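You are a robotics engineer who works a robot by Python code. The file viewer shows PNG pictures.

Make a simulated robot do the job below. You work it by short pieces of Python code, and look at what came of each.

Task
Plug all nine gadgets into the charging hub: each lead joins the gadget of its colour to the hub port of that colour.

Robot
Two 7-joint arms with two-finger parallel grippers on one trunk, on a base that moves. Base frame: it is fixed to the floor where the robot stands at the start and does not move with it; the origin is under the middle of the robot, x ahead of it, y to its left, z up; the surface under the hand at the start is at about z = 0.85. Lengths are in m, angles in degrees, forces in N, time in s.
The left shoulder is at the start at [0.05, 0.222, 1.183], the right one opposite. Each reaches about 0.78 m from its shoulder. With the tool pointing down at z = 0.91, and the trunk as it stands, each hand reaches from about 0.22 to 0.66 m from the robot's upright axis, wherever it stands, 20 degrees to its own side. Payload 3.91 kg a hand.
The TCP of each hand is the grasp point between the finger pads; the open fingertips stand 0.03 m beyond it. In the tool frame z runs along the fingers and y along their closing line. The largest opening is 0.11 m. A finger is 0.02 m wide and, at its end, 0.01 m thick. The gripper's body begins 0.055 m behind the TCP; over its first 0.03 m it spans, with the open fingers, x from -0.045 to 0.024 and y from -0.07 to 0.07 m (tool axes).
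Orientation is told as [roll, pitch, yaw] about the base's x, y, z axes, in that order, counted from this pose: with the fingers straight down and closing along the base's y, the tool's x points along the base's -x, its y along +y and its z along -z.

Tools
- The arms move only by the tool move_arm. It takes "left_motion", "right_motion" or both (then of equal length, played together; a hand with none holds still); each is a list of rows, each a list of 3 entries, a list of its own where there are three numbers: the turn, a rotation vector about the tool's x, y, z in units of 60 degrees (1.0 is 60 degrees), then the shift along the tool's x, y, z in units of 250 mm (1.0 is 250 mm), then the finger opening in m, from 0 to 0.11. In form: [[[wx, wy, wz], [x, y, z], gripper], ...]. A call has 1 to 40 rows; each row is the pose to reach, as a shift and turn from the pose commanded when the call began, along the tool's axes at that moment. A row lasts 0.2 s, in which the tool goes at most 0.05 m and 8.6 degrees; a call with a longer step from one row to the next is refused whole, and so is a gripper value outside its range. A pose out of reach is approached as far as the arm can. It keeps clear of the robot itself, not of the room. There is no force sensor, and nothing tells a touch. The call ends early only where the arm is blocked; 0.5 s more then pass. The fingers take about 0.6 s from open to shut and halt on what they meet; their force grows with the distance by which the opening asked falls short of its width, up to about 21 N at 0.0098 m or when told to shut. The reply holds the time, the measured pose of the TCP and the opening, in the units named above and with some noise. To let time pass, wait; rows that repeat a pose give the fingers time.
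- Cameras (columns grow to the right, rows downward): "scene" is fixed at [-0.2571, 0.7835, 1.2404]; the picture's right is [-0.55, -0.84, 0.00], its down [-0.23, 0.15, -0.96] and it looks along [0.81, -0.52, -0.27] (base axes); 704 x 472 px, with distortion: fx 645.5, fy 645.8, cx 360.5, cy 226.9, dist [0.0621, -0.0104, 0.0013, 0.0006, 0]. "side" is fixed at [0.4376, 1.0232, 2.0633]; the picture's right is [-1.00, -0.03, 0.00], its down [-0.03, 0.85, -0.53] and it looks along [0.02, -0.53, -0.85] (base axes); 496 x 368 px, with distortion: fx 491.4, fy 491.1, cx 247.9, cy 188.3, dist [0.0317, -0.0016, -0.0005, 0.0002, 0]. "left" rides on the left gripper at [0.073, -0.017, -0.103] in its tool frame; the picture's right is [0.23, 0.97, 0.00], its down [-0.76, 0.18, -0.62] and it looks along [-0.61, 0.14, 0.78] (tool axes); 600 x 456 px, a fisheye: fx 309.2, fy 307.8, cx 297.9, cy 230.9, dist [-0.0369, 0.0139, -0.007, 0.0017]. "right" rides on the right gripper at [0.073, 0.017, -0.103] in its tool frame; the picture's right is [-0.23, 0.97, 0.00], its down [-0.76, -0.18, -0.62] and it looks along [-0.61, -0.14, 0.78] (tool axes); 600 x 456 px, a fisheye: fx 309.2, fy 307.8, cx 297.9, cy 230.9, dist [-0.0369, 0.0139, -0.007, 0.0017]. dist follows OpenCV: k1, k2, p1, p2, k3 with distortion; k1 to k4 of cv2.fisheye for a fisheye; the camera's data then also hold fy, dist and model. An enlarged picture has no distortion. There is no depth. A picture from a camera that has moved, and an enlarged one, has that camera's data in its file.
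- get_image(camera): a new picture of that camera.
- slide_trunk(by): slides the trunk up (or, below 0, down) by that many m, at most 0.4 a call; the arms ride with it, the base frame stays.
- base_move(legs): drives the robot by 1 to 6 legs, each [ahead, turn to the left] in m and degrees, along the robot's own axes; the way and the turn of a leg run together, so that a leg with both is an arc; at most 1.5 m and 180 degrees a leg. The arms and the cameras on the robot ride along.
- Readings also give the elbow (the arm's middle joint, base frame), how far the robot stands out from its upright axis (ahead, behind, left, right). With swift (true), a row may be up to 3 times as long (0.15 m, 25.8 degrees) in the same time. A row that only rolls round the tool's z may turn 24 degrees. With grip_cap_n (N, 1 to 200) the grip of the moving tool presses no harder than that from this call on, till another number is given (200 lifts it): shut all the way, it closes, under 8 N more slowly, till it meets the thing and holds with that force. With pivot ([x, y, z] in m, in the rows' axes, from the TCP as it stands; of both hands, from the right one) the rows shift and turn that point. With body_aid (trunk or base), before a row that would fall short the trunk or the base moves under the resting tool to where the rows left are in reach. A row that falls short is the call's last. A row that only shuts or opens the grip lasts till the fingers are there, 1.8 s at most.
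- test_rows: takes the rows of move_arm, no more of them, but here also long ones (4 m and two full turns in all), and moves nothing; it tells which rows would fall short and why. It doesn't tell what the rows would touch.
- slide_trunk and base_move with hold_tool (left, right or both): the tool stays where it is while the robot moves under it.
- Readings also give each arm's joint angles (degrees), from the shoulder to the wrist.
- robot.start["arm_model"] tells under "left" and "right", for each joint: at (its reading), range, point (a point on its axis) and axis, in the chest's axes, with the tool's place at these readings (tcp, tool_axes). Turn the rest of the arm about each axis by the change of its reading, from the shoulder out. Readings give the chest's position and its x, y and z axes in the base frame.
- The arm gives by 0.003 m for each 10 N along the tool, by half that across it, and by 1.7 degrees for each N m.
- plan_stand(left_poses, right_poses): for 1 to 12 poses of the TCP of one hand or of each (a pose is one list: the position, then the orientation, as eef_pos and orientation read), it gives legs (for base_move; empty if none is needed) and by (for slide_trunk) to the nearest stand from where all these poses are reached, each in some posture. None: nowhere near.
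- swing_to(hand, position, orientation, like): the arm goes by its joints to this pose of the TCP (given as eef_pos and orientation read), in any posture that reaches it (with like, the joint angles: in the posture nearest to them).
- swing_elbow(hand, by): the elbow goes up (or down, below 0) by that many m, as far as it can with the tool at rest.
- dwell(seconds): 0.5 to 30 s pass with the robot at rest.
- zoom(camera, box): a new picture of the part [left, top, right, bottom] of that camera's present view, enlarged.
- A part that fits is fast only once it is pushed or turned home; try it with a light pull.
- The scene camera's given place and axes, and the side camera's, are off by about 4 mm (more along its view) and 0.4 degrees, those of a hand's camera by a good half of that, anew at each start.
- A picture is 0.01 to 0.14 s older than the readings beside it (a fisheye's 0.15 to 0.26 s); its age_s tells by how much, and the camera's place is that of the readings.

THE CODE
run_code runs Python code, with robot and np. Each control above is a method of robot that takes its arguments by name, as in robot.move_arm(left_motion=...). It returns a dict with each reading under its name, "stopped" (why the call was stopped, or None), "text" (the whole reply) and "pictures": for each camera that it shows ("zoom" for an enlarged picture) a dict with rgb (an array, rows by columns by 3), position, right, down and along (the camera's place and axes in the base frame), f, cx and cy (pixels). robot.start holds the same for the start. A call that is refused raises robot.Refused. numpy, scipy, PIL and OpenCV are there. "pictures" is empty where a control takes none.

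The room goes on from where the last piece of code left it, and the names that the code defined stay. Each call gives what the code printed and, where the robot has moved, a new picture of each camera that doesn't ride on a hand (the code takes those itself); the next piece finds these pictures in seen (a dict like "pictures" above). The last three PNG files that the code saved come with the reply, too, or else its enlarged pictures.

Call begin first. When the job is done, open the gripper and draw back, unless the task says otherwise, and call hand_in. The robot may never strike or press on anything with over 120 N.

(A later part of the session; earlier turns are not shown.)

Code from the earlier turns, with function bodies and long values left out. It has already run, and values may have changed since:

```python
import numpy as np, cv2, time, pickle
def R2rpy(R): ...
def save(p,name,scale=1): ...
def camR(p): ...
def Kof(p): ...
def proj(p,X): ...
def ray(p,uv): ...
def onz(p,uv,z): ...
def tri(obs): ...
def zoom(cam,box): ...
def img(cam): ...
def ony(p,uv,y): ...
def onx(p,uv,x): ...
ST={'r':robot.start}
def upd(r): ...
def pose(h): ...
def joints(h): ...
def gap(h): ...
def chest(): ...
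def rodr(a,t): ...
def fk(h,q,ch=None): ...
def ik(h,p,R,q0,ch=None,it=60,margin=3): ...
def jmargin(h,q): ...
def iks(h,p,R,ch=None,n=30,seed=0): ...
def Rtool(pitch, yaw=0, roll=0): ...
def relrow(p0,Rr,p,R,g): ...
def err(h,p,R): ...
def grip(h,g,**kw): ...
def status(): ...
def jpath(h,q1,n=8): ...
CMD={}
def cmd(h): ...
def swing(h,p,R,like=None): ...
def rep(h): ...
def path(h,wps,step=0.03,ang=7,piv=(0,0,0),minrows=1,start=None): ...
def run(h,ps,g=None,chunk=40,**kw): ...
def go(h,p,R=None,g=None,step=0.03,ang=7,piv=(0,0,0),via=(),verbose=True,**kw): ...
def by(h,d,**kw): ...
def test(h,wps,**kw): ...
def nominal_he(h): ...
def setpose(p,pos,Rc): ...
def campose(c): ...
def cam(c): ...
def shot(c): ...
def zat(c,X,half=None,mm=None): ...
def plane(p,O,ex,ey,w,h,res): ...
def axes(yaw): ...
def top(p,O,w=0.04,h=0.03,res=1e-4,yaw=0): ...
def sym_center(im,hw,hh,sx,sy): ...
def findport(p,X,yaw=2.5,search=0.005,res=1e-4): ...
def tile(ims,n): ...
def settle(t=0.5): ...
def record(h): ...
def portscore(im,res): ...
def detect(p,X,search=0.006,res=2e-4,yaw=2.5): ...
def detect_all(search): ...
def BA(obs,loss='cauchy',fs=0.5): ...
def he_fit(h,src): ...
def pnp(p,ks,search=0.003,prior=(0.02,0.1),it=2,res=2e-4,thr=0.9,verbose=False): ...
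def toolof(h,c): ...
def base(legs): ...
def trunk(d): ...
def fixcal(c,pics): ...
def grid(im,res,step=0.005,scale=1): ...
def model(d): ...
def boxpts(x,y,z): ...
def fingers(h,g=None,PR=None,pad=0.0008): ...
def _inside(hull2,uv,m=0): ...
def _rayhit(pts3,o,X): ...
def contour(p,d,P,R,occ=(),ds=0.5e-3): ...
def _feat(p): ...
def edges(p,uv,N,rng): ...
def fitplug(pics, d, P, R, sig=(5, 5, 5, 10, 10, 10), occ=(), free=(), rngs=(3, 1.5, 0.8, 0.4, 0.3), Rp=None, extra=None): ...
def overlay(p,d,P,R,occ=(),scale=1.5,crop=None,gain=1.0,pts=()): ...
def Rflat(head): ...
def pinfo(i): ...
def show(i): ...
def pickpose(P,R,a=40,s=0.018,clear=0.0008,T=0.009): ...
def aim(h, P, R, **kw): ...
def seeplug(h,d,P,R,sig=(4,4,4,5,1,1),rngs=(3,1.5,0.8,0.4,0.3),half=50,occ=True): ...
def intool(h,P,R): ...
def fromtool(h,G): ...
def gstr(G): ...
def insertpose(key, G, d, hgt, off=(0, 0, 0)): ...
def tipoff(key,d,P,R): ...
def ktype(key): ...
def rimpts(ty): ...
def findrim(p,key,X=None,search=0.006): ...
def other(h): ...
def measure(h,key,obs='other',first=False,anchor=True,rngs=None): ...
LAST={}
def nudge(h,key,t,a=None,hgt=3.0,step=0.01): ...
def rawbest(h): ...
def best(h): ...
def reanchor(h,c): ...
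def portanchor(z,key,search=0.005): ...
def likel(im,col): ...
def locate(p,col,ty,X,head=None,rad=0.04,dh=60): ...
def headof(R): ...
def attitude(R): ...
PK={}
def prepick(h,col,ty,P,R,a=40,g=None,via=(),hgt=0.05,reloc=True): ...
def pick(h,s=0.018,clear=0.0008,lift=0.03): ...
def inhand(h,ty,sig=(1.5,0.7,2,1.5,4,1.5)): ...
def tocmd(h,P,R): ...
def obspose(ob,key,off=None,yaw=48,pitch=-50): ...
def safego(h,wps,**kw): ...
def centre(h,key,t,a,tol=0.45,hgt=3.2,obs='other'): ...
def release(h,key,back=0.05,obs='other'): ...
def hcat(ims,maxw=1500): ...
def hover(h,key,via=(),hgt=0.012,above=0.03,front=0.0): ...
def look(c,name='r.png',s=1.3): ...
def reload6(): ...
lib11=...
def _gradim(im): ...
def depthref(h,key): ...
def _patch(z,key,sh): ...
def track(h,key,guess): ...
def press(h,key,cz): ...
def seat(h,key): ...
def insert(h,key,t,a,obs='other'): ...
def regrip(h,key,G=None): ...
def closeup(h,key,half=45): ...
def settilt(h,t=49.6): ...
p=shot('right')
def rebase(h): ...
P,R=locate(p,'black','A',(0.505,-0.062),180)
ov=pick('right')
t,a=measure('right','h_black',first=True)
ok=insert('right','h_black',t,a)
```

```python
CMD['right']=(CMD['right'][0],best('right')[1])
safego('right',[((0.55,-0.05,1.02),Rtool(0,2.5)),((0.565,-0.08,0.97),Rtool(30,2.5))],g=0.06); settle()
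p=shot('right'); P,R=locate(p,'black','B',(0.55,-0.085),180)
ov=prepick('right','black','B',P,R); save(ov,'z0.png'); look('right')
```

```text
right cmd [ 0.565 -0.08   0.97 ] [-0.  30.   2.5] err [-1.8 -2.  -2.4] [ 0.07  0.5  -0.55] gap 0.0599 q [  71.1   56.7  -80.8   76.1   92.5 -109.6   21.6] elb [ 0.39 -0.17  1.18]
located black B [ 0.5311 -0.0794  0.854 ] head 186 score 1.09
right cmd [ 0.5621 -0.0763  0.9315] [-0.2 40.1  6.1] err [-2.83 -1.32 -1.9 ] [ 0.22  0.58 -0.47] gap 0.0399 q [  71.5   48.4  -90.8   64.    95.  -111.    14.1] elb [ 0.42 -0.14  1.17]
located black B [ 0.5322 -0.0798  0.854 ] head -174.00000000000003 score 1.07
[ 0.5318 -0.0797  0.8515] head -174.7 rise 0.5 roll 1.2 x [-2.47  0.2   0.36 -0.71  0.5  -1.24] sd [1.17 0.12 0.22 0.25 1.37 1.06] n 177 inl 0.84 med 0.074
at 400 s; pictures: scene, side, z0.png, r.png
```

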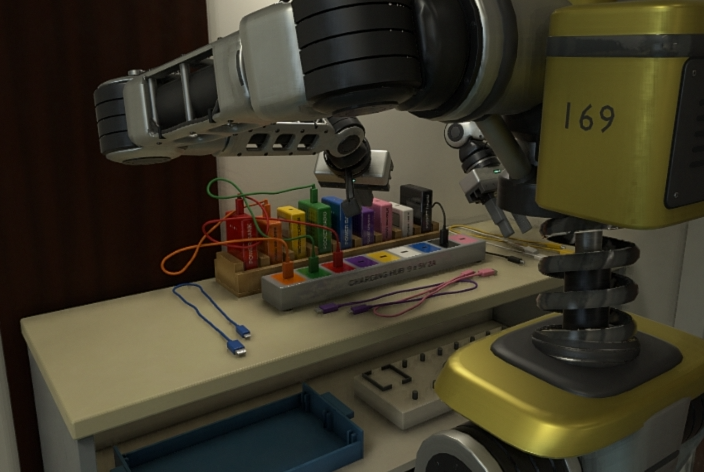

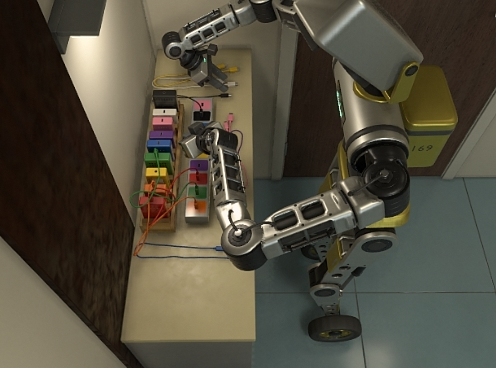

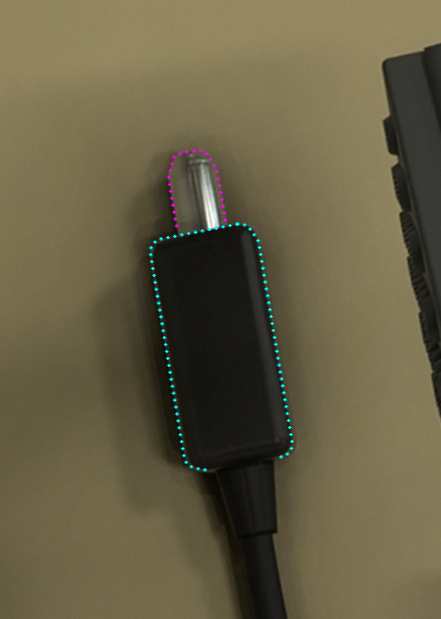

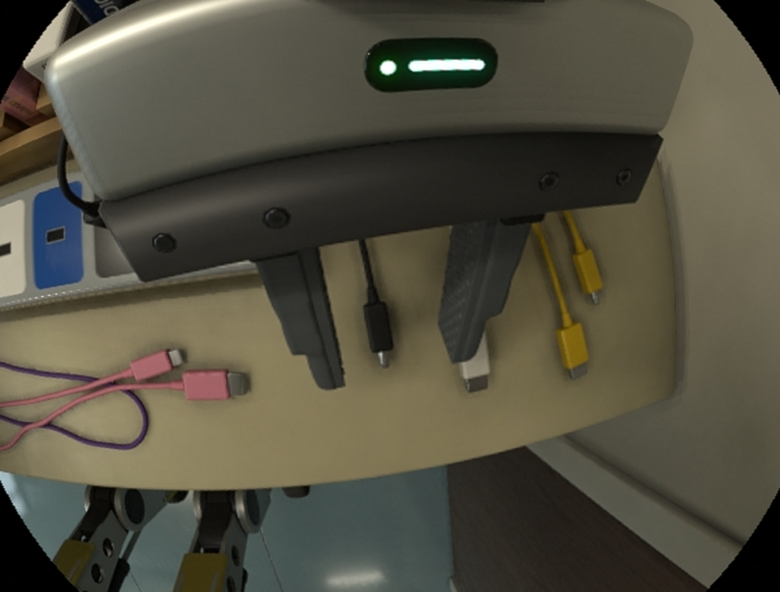

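```python
ov=pick('right'); settilt('right',49.9)
Po,Ro=obspose('left','g_black',off=(-0.11,0.25,0.11))
safego('left',[(cmd('left')[0]+[0,0,0.08],None),(Po,Ro)])
hover('right','g_black',via=[((0.56,-0.09,0.99),Rtool(15,2.5)),((0.62,-0.07,1.05),Rtool(-45,2.5)),((0.67,0.0,1.06),Rtool(-50,2.5))],hgt=0.014)
t,a=measure('right','g_black',first=True)
save(hcat([cv2.resize(ov,None,fx=0.6,fy=0.6)]+LAST['ims']+LAST['vs']),'z0.png'); look('left')
```

```text
[ 0.5319 -0.0804  0.8524] head -174.4 rise 0.4 roll -0.4 x [ 0.9  -0.74 -0.02  0.35 -0.1   1.67] sd [0.77 0.12 0.2  0.22 0.81 0.82] n 178 inl 0.76 med 0.034
[ 0.5324 -0.0803  0.8534] head -174.3 rise 0.3 roll -0.3 x [ 0.98  0.14 -0.51  0.03 -0.15 -0.11] sd [0.66 0.08 0.17 0.21 0.78 0.77] n 179 inl 0.83 med 0.036
last step [ 0.5 -0.  -1.7]
gap 0.0108
in hand [ 5.5  -0.53 40.09] tilt 50.8 side -0.8 twist -0.1 gap 0.0108 x [-0.45 -0.53  0.27  0.83  0.66 -0.1 ] sd [0.96 0.16 0.29 0.7  1.34 1.43] n 68 inl 0.93 med 0.068
left cmd [0.6992 0.1919 1.0736] [  0. -50. -48.] err [-0.18 -0.22  2.45] [ 0.02 -0.32 -0.39] gap 0.0 q [ 85.3  11.8 -90.6  82.7  62.8 -41.5  29.9] elb [0.47 0.56 1.21]
right cmd [0.6893 0.0213 1.0243] [ -0.4 -49.9   2.7] err [-0.32 -3.06 -1.97] [ 0.11  0.43 -0.59] gap 0.0107 q [ 69.5  66.1 -83.4 114.2  32.3 -55.1  67.4] elb [ 0.35 -0.2   1.19]
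tip [-2.09 -4.62 10.49] ang [-0.7  0.4 -0.3] rim 0.72 0.59 inl 0.68 n 176 in hand [ 5.57 -0.34 40.1 ] tilt 50.3 side -0.7 twist -0.2
at 413 s; pictures: scene, side, z0.png, r.png
```

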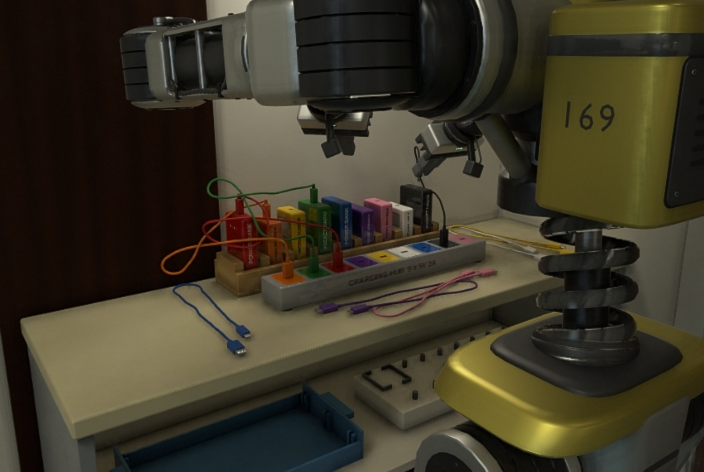

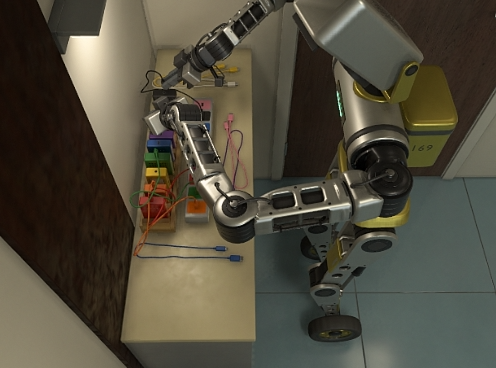

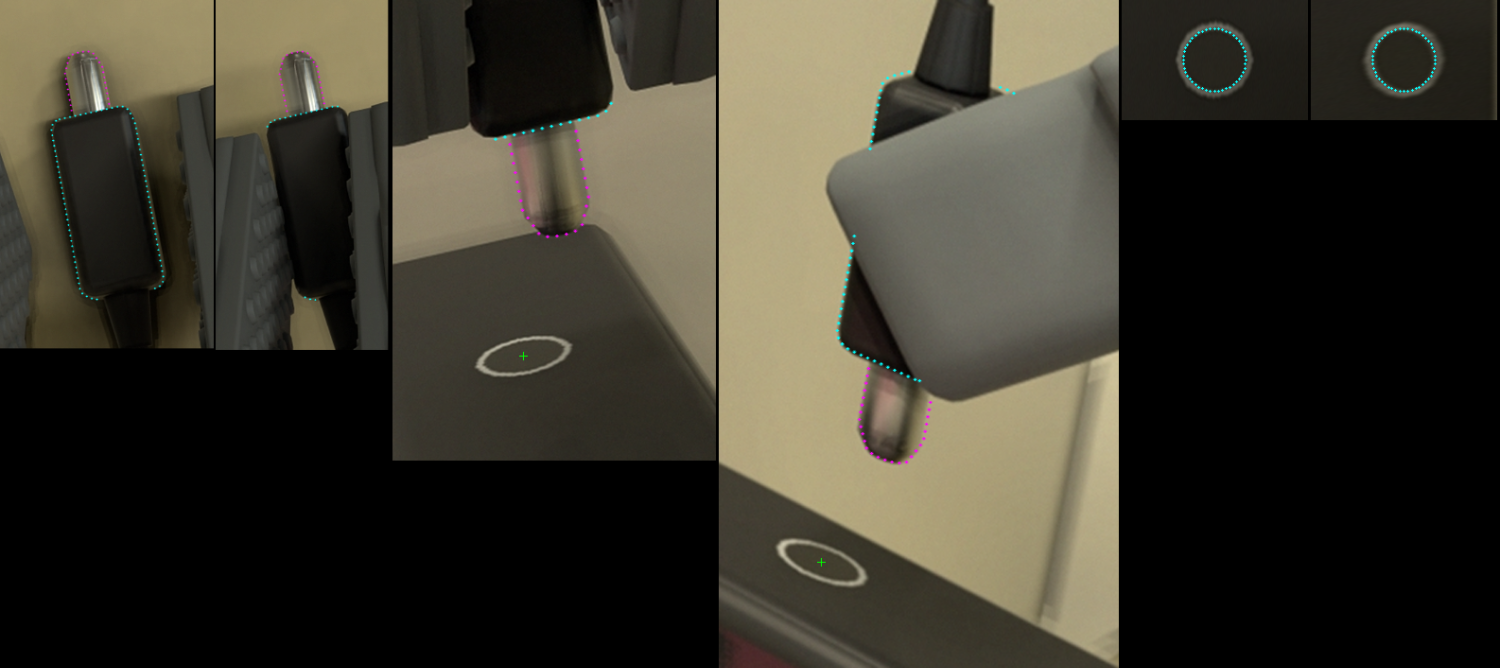

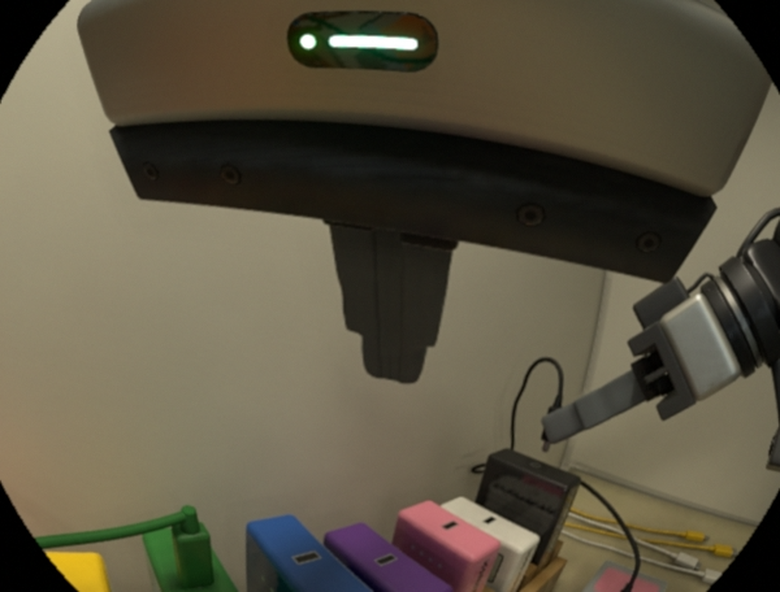

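```python
lib11=lib11.replace("LAST['i']['inl']<0.68","LAST['i']['inl']<0.62"); exec(lib11)
ok=insert('right','g_black',t,a); print(ok)
if ok: save(release('right','g_black'),'z2.png',0.7)
```

```text
kept the old anchor [ 0.1  0.1 -0.1]
tip [0.57 0.91 3.2 ] ang [-0.4 -0.3  0.3] rim 0.44 0.38 inl 0.74 n 170 in hand [ 5.54 -0.35 40.06] tilt 50.2 side -1.0 twist -0.3
tip [0.09 0.22 3.12] ang [-0.4 -0.3  0.3] rim 0.44 0.39 inl 0.73 n 171 in hand [ 5.54 -0.35 40.06] tilt 50.1 side -1.0 twist -0.3
   cz -3.5 tip -3.00 shoulder 6.30 lag 0.5 (read 1.1) dy 0.4 ncc 0.67 slip -0.08
   cz -7.5 tip -4.85 shoulder 4.45 lag 2.7 (read 3.3) dy 0.6 ncc 0.61 slip -0.08
   cz -11.5 tip -6.00 shoulder 3.30 lag 5.5 (read 6.3) dy 0.6 ncc 0.59 slip -0.15
   cz -13.8 tip -8.70 shoulder 0.60 lag 5.1 (read 6.0) dy -0.0 ncc 0.34 slip -0.12
   cz -15.6 tip -6.85 shoulder 2.45 lag 8.7 (read 7.8) dy 0.2 ncc 0.32 slip -0.13
   cz -16.9 tip -6.90 shoulder 2.40 lag 10.0 (read 9.0) dy 0.2 ncc 0.34 slip -0.17
NOT GOING IN
False
at 422 s; pictures: scene, side, z0.png, z1.png
```

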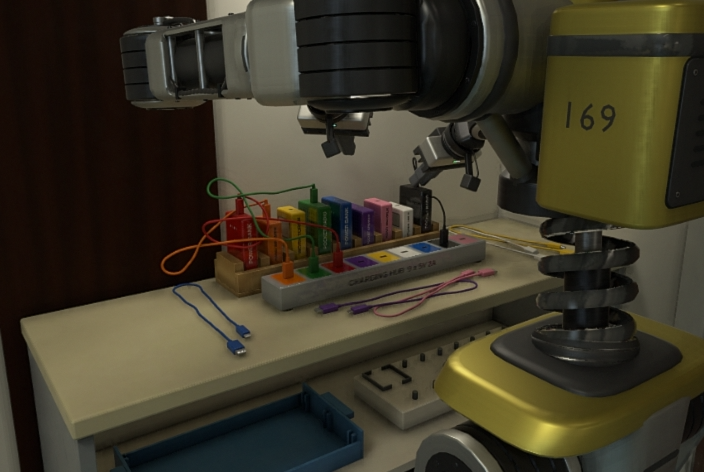

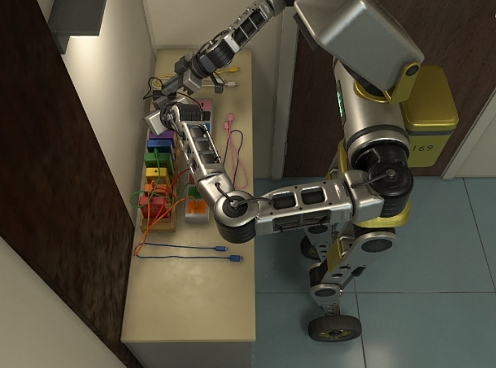

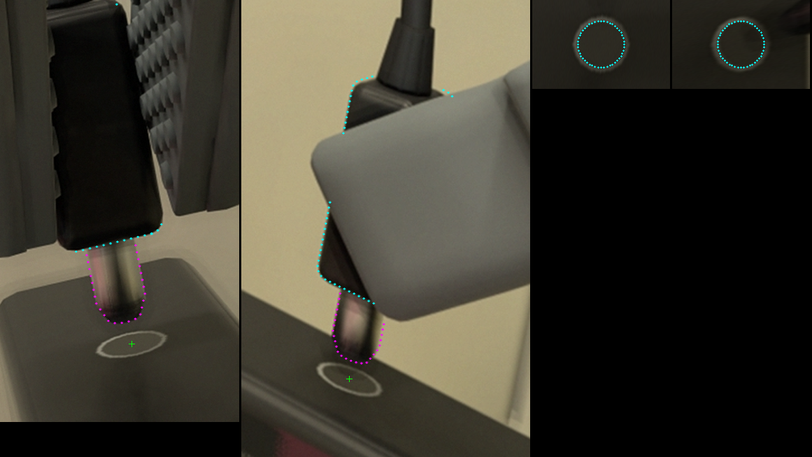

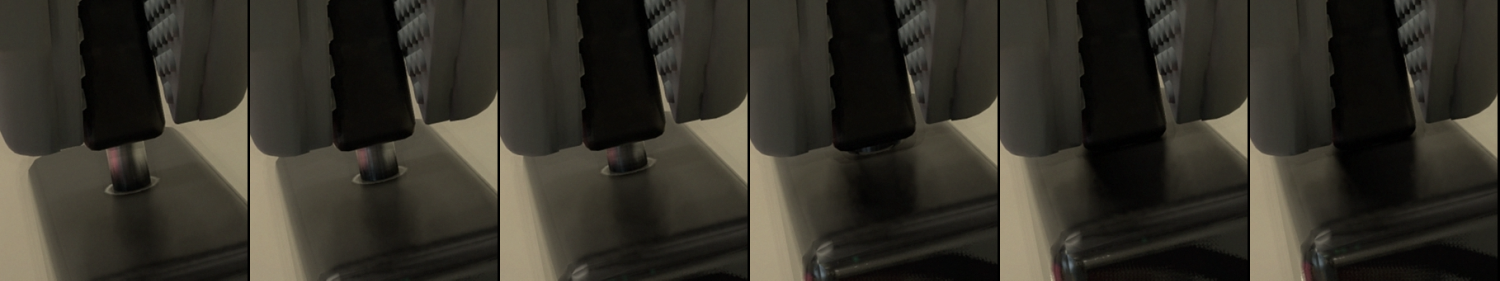

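```python
save(np.clip(release('right','g_black').astype(float)*1.4,0,255),'z2.png',0.7)
lib11=lib11.replace("zs=np.arange(guess-1.5-SEAT['t0'][2],0.6,0.25)","zs=np.arange(min(guess-1.5,SEAT['last']-1)-SEAT['t0'][2],SEAT['last']+0.4-SEAT['t0'][2],0.25)").replace("tz=SEAT['t0'][2]+dz","tz=SEAT['t0'][2]+dz; SEAT['last']=tz").replace("box=None)","last=LAST['t'][2])"); exec(lib11)
by('right',(-0.02,0,0.02),verbose=False)
safego('left',[((0.58,0.33,1.09),Rtool(-40,-25))])
safego('right',[((0.58,-0.08,1.05),Rtool(-10,2.5))],g=0.11); settle(); look('right')
```

```text
left cmd [0.58 0.33 1.09] [  0. -40. -25.] err [-2.   0.4  2.5] [-0.33 -0.17 -0.39] gap 0.0 q [ 89.5  34.9 -88.5 124.3  54.1 -72.3  66.2] elb [0.43 0.67 1.23]
right cmd [ 0.58 -0.08  1.05] [ -0.  -10.    2.5] err [-2.5 -0.4 -3.1] [ 0.08  0.4  -0.78] gap 0.1101 q [ 80.4  79.4 -79.3 110.3  83.8 -83.7  32.3] elb [ 0.3  -0.23  1.22]
at 430 s; pictures: scene, side, z2.png, r.png
```

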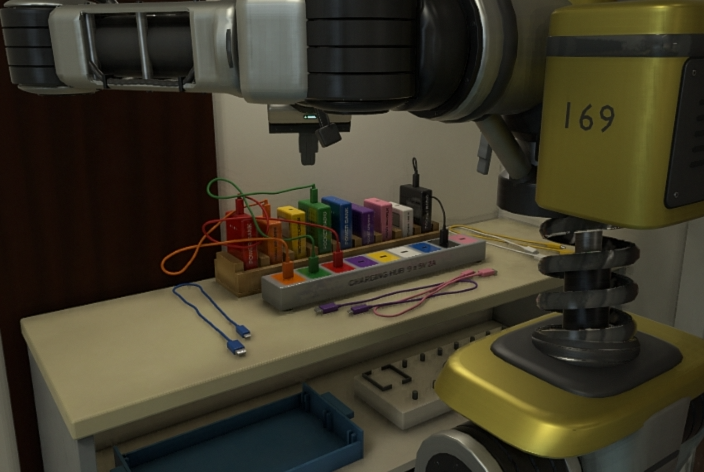

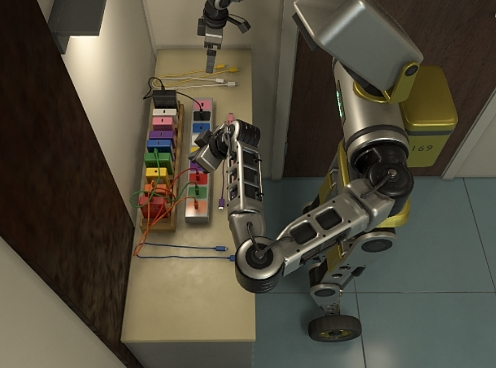

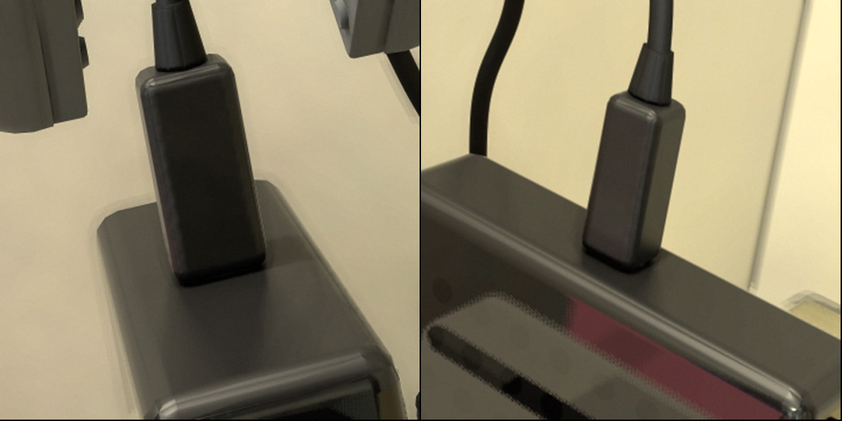

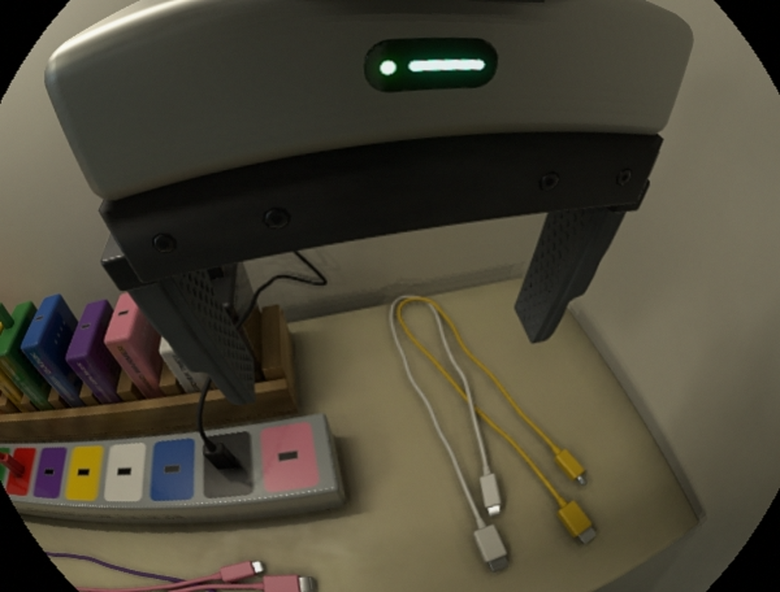

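```python
p=shot('right'); Py,Ry=locate(p,'yellow','B',(0.568,-0.22),195)
for a in (40,36,32):
    Pt,Rt=pickpose(Py,Ry,a); print(a,Pt,test('right',[((0.57,-0.15,1.0),Rtool(20,10)),(Pt+[0,0,0.05],Rt),(Pt,Rt)])[:400])
Pt,Rt=pickpose(Py,Ry,36)
for pit in (-50,-65):
    print(pit,test('right',[((0.60,-0.18,1.05),Rtool(0,5)),((0.60,-0.17,1.2),Rtool(-35,0)),((0.59,-0.17,1.40),Rtool(pit,0))])[:500])
    for y in (-0.17,0.05,0.3,0.58):
        s=iks('right',np.array([0.54,y,1.40]),Rtool(pit,0 if y<0.2 else 35),n=12); print(pit,y,len(s),[(np.round(q).astype(int).tolist(),np.round(fk('right',q)[2][3],2).tolist()) for q in s if q[5]<0][:1])
```

```text
located yellow B [ 0.5522 -0.213   0.854 ] head 198 score 0.97
40 [ 0.5804 -0.2038  0.8797] every row is in reach
36 [ 0.5784 -0.2045  0.8804] every row is in reach
32 [ 0.5764 -0.2051  0.881 ] every row is in reach
-50 every row is in reach
-50 -0.17 6 [([32, 109, 12, 98, 105, -82, 15], [0.19, -0.22, 1.33])]
-50 0.05 4 [([10, 135, 35, 116, 114, -67, 51], [0.2, -0.15, 1.45])]
-50 0.3 6 [([102, 11, -40, 104, 69, -112, 49], [0.49, 0.03, 1.31])]
-50 0.58 0 []
-65 every row is in reach
-65 -0.17 6 [([55, 74, 16, 109, 74, -101, 15], [0.29, -0.22, 1.21])]
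<string>:37: RuntimeWarning: divide by zero encountered in scalar divide
-65 0.05 5 [([16, 130, 31, 128, 95, -58, 65], [0.18, -0.16, 1.43])]
-65 0.3 3 []
-65 0.58 0 []
at 430 s; pictures: scene, side
```

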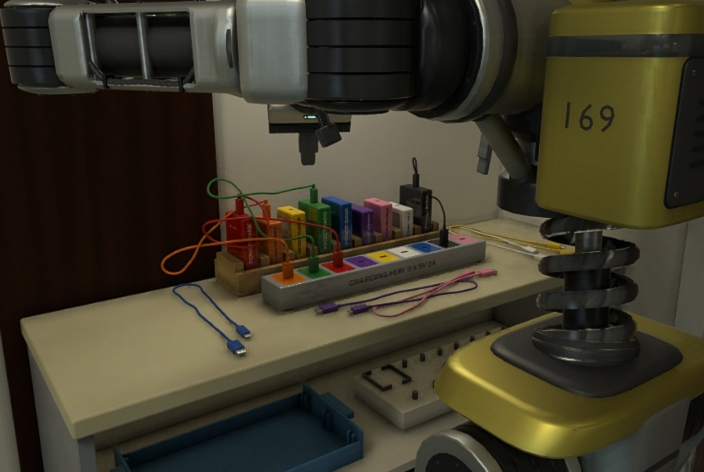

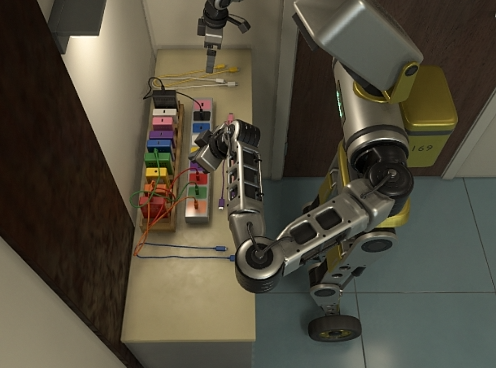

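```python
ov=prepick('right','yellow','B',Py,Ry,via=[((0.57,-0.15,1.0),Rtool(20,10))]); save(ov,'z0.png'); look('right'); print(ST['r']['stands out'])
```

```text
right cmd [ 0.5842 -0.2034  0.932 ] [ 0.4 40.1 18.7] err [-4.08  1.29 -3.41] [ 0.14  0.49 -0.58] gap 0.0399 q [  72.2   46.   -92.1   39.6   79.7 -109.   -21.6] elb [ 0.43 -0.13  1.16]
located yellow B [ 0.5527 -0.215   0.854 ] head -162.00000000000003 score 1.12
[ 0.5524 -0.2149  0.8532] head -162.3 rise 0.1 roll 3.7 x [-0.82  0.2   0.31 -0.27  0.11 -3.7 ] sd [0.94 0.1  0.17 0.23 1.31 0.83] n 174 inl 0.93 med 0.018
[0.578, 0.293, 0.433, 0.554]
at 433 s; pictures: scene, side, z0.png, r.png
```

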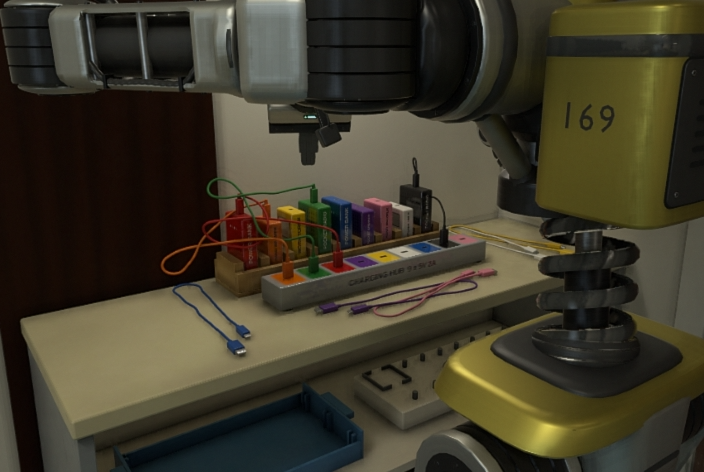

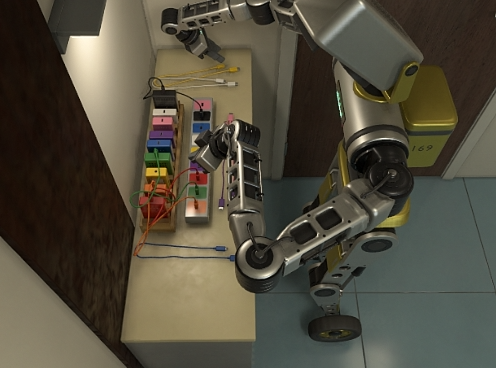

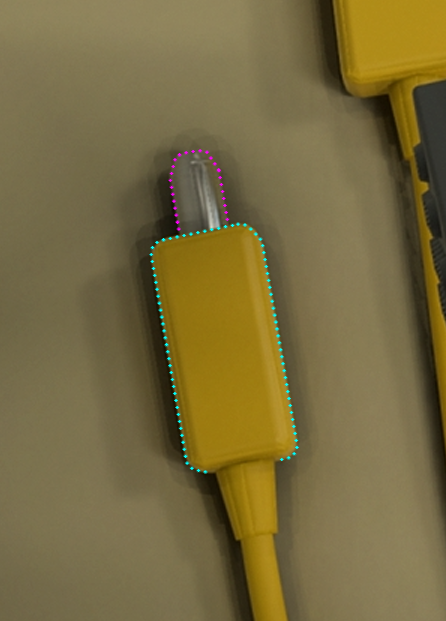

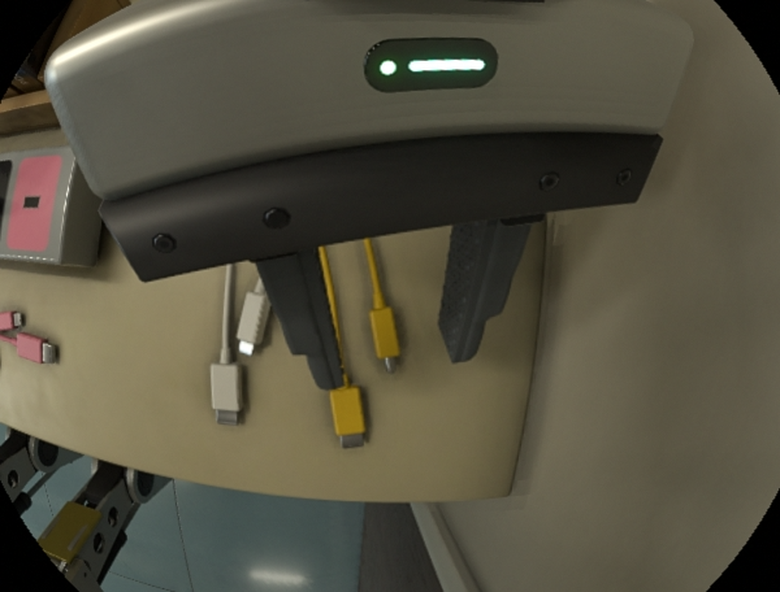

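```python
PK['right']['g']=0.021
ov=pick('right'); settilt('right',49.9)
safego('left',[((0.57,0.18,1.12),Rtool(-45,-60))])
def lookat(c,X,half):
    z=zat(c,X,half); a=z['rgb']; return a[::-1,::-1] if c in('left','right') else a
ims=[]
for p_,R_ in [((0.61,-0.19,1.03),Rtool(10,10)),((0.61,-0.18,1.14),Rtool(-25,3)),((0.60,-0.18,1.22),Rtool(-40,0))]:
    safego('right',[(p_,R_)],step=0.015,ang=5); settle(); ims.append(lookat('left',(0.63,-0.17,0.92),105))
save(hcat(ims),'z1.png')
```

```text
[ 0.5527 -0.2141  0.8536] head -162.3 rise 0.1 roll 4.5 x [ 0.37  0.69 -0.57 -0.   -0.05 -0.83] sd [0.64 0.11 0.16 0.24 0.81 0.89] n 150 inl 0.93 med 0.014
[ 0.5529 -0.2145  0.8536] head -162.2 rise 0.1 roll 4.5 x [ 0.03 -0.45 -0.    0.04  0.07  0.03] sd [0.56 0.12 0.15 0.21 0.79 0.8 ] n 182 inl 0.92 med 0.011
last step [ 0.1 -0.4 -2.8]
gap 0.0111
in hand [ 5.35 -0.43 39.94] tilt 51.0 side -1.0 twist 0.2 gap 0.011 x [-0.34 -0.43  0.2   1.02  0.98  0.2 ] sd [0.75 0.14 0.22 0.59 1.17 1.38] n 70 inl 0.96 med 0.040
left cmd [0.57 0.18 1.12] [  0. -45. -60.] err [-5.7  1.4  1.3] [-0.19 -0.27 -0.66] gap 0.0 q [ 90.5  16.9 -86.3 107.9  67.8 -54.   34.5] elb [0.47 0.59 1.24]
right cmd [ 0.61 -0.19  1.03] [ 0. 10. 10.] err [-2.3  1.  -1.6] [ 0.18  0.13 -0.33] gap 0.011 q [  81.4   67.4  -81.1   71.7   86.4 -100.    -2.4] elb [ 0.35 -0.2   1.22]
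right cmd [ 0.61 -0.18  1.14] [ -0. -25.   3.] err [ 0.9  0.1 -0.3] [-0.01  0.3  -0.8 ] gap 0.011 q [ 85.   87.3 -70.1  98.6  86.8 -80.6  12.2] elb [ 0.26 -0.23  1.24]
ELBOW near wall [0.2231, -0.2378, 1.2446]
right cmd [ 0.6  -0.18  1.22] [ -0. -40.  -0.] err [-1.7 -1.8 -0.8] [ 0.08  0.3  -0.64] gap 0.011 q [ 88.9  93.7 -63.2 106.   86.  -76.5  16.7] elb [ 0.22 -0.24  1.24]
at 447 s; pictures: scene, side, z1.png
```

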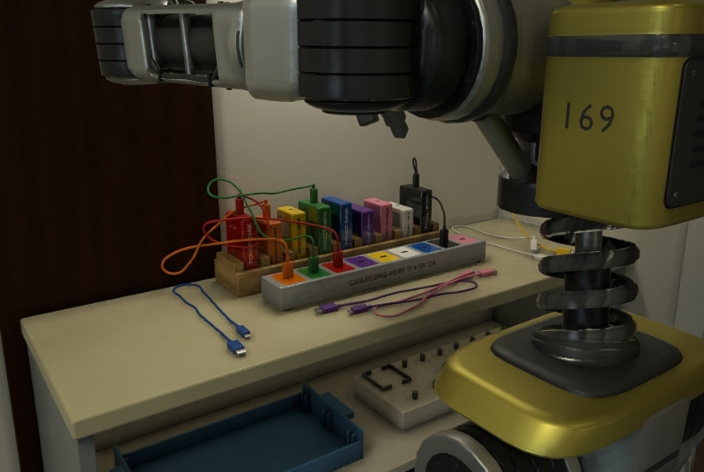

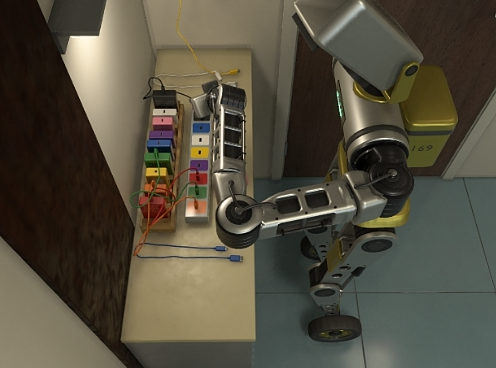

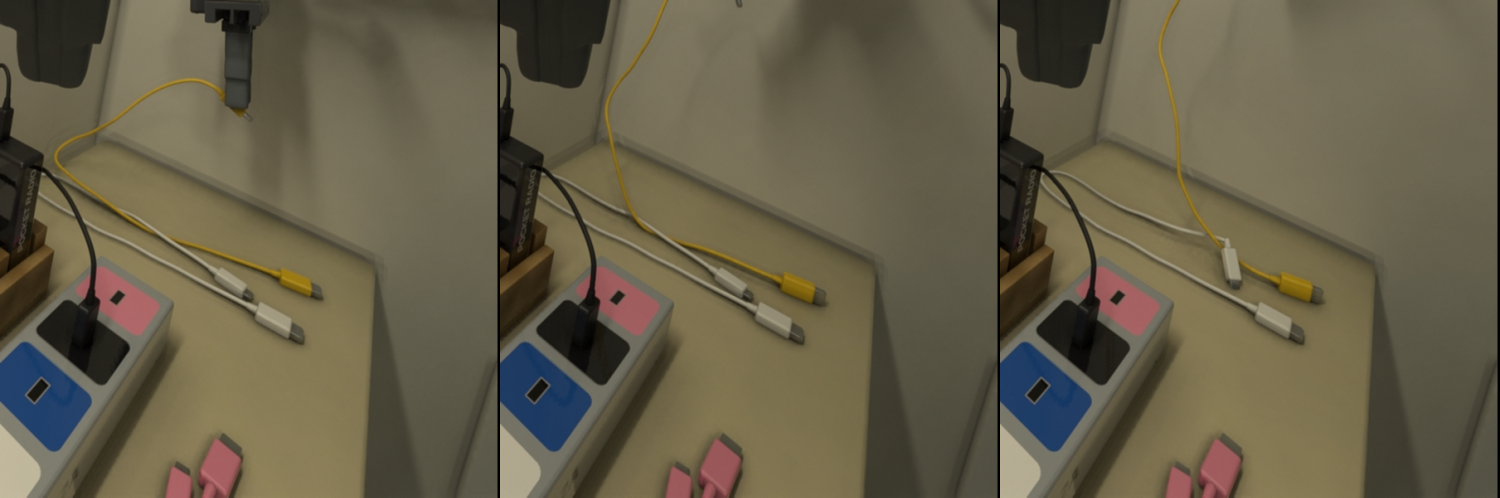

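```python
ims=[]
for p_,R_ in [((0.595,-0.18,1.26),Rtool(-45,0)),((0.59,-0.18,1.30),Rtool(-50,0)),((0.585,-0.18,1.34),Rtool(-52,0))]:
    safego('right',[(p_,R_)],step=0.008,ang=3); settle(); ims.append(lookat('left',(0.59,-0.18,0.90),60))
save(hcat(ims),'z1.png')
```

```text
ELBOW near wall [0.2228, -0.2408, 1.2444]
right cmd [ 0.595 -0.18   1.26 ] [  0. -45.  -0.] err [-0.1 -1.4 -3.2] [-0.07  0.4  -0.67] gap 0.011 q [ 91.1  93.6 -59.4 106.3  86.1 -77.8  16.9] elb [ 0.22 -0.24  1.24]
ELBOW near wall [0.2239, -0.2402, 1.2443]
right cmd [ 0.59 -0.18  1.3 ] [  0. -50.  -0.] err [ 0.5  0.4 -1.9] [-0.06  0.4  -0.58] gap 0.011 q [ 93.5  92.9 -55.3 106.   86.  -79.1  16.7] elb [ 0.22 -0.24  1.24]
ELBOW near wall [0.2449, -0.2382, 1.2503]
right cmd [ 0.585 -0.18   1.34 ] [  0. -52.  -0.] err [ 1.2 -0.5 -2.5] [ 0.   0.5 -0.4] gap 0.011 q [ 96.7  88.7 -50.4 102.4  85.2 -85.9  15.9] elb [ 0.24 -0.24  1.25]
at 454 s; pictures: scene, side, z1.png
```

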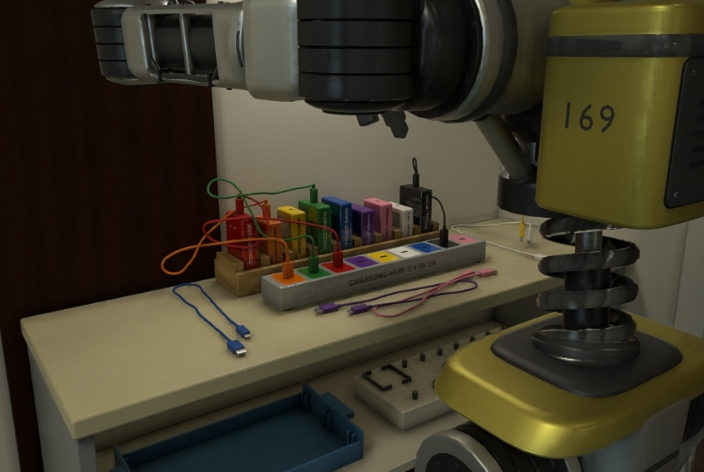

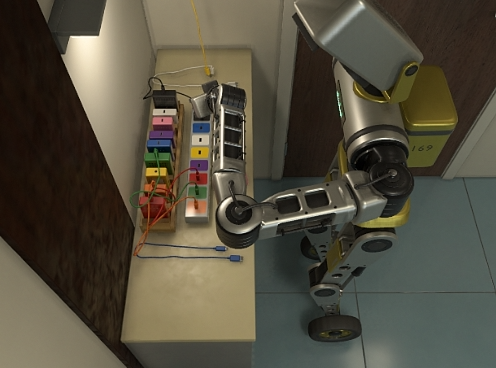

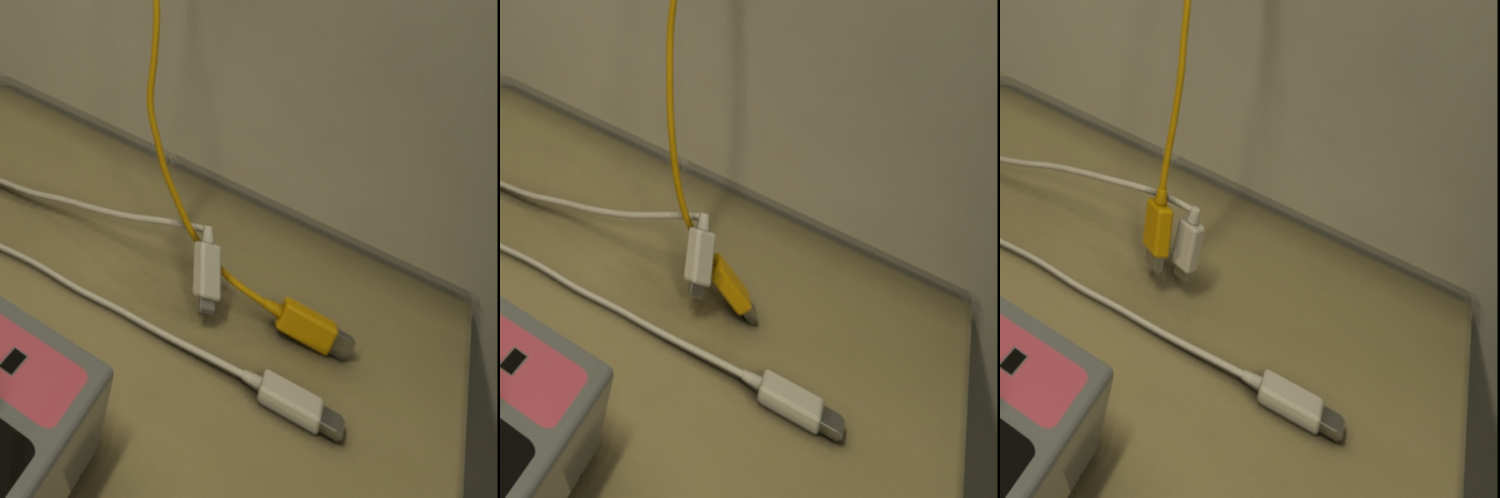

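```python
ims=[]
for p_,R_ in [((0.585,-0.15,1.345),Rtool(-52,0)),((0.585,-0.11,1.35),Rtool(-52,0))]:
    safego('right',[(p_,R_)],step=0.01,ang=3); settle(1.0); ims.append(lookat('left',(0.60,-0.16,0.89),60))
save(hcat(ims),'z1.png')
```

```text
right cmd [ 0.585 -0.15   1.345] [  0. -52.  -0.] err [ 0.  -0.4 -1.6] [ 0.   0.5 -0.4] gap 0.011 q [ 97.2  86.1 -49.2 106.2  83.7 -88.5  21.5] elb [ 0.26 -0.23  1.25]
right cmd [ 0.585 -0.11   1.35 ] [  0. -52.  -0.] err [ 0.4 -1.  -0.2] [ 0.   0.5 -0.4] gap 0.011 q [ 98.2  81.4 -48.1 110.2  81.5 -92.4  28.8] elb [ 0.28 -0.23  1.26]
at 458 s; pictures: scene, side, z1.png
```

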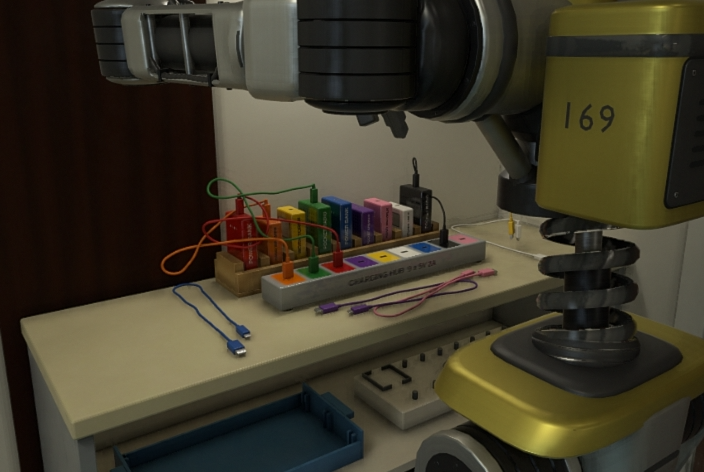

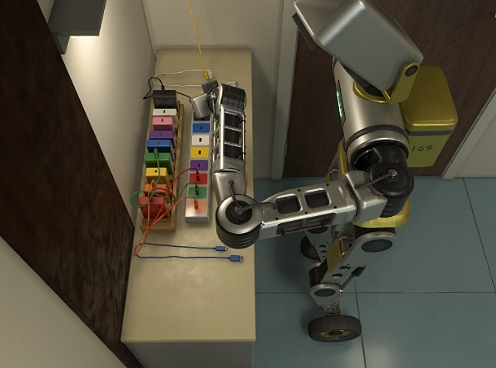

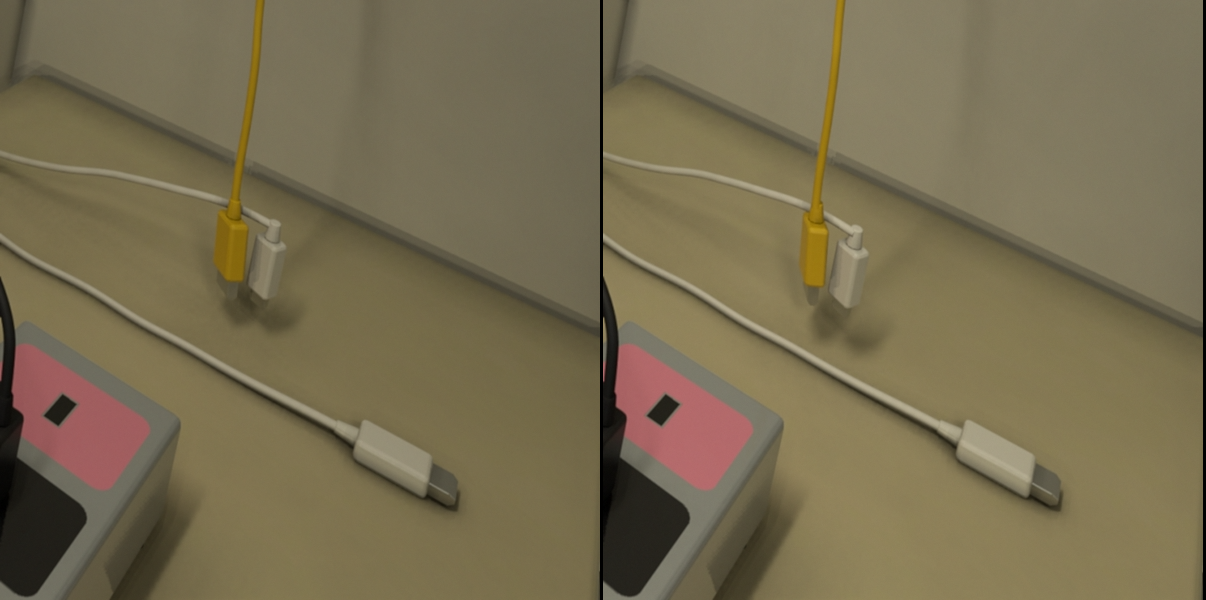

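```python
ims=[]
for p_,R_ in [((0.585,-0.11,1.322),Rtool(-52,0)),((0.575,-0.06,1.322),Rtool(-52,0))]:
    safego('right',[(p_,R_)],step=0.01,ang=3); settle(1.0); ims.append(lookat('left',(0.60,-0.15,0.88),55))
save(hcat(ims),'z1.png')
```

```text
ELBOW near wall [0.2591, -0.2358, 1.2481]
right cmd [ 0.585 -0.11   1.322] [  0. -52.  -0.] err [ 0.6 -1.  -1.2] [ 0.   0.5 -0.4] gap 0.011 q [ 94.2  85.8 -49.7 114.2  81.8 -86.5  30. ] elb [ 0.26 -0.24  1.25]
right cmd [ 0.575 -0.06   1.322] [  0. -52.  -0.] err [ 0.8 -1.2 -1.3] [ 0.   0.5 -0.4] gap 0.011 q [ 95.1  80.7 -48.5 121.   79.6 -91.5  40. ] elb [ 0.28 -0.23  1.25]
at 465 s; pictures: scene, side, z1.png
```

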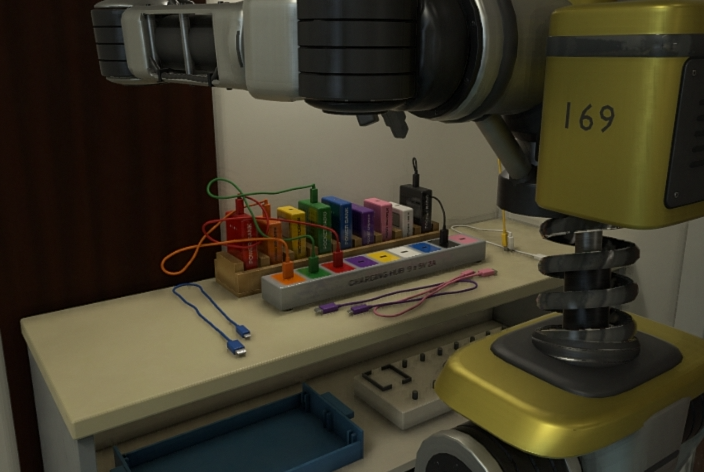

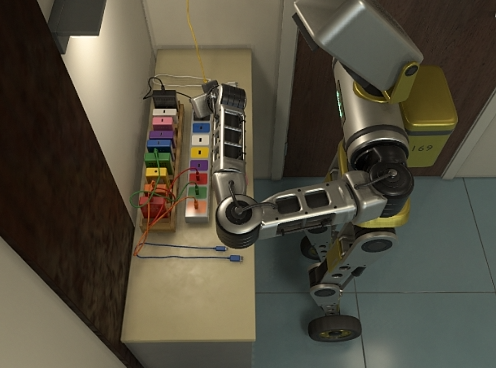

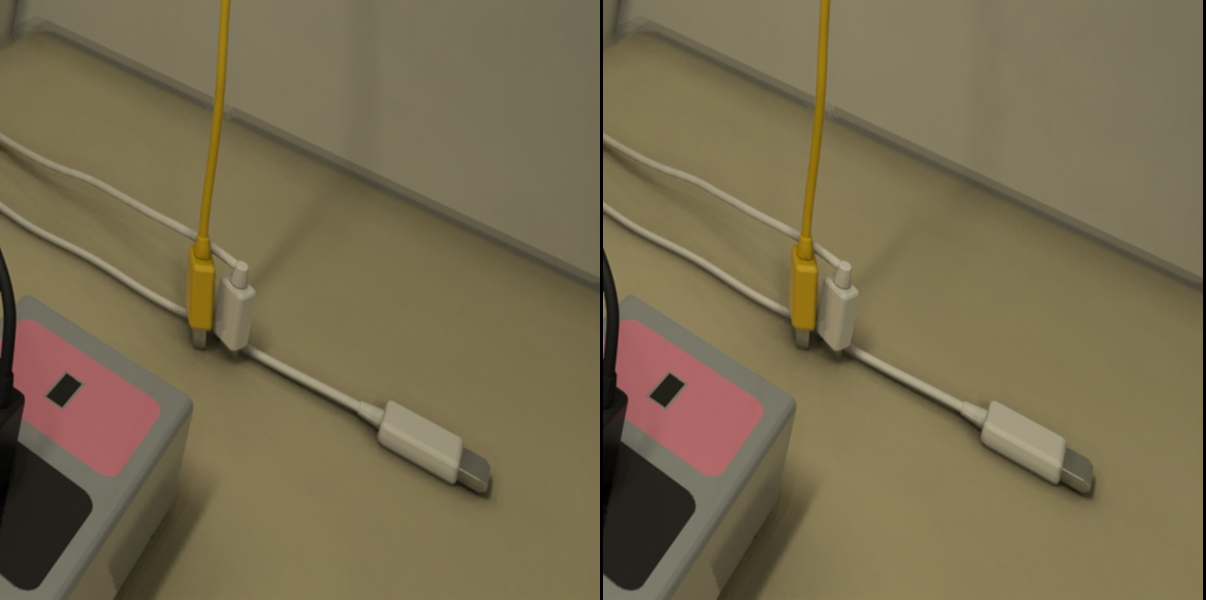

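```python
ims=[]
for p_,R_ in [((0.575,-0.04,1.305),Rtool(-52,0)),((0.57,-0.02,1.28),Rtool(-52,0)),((0.565,0.0,1.26),Rtool(-52,0))]:
    safego('right',[(p_,R_)],step=0.01,ang=3); settle(1.0); ims.append(lookat('left',(0.59,-0.12,0.87),45))
save(hcat(ims),'z1.png')
```

```text
right cmd [ 0.575 -0.04   1.305] [  0. -52.  -0.] err [ 0.2  0.7 -3.6] [ 0.   0.5 -0.4] gap 0.011 q [ 93.3  79.9 -49.4 125.3  77.6 -90.6  45. ] elb [ 0.29 -0.23  1.25]
right cmd [ 0.57 -0.02  1.28] [  0. -52.  -0.] err [-0.1  2.  -1.5] [ 0.   0.5 -0.4] gap 0.011 q [ 90.8  79.9 -50.7 130.9  75.  -89.2  50.9] elb [ 0.29 -0.23  1.25]
right cmd [0.565 0.    1.26 ] [  0. -52.  -0.] err [ 1.5  0.3 -1.8] [ 0.   0.5 -0.4] gap 0.011 q [ 88.7  79.  -52.7 135.4  71.5 -88.4  56.3] elb [ 0.3  -0.22  1.25]
at 471 s; pictures: scene, side, z1.png
```

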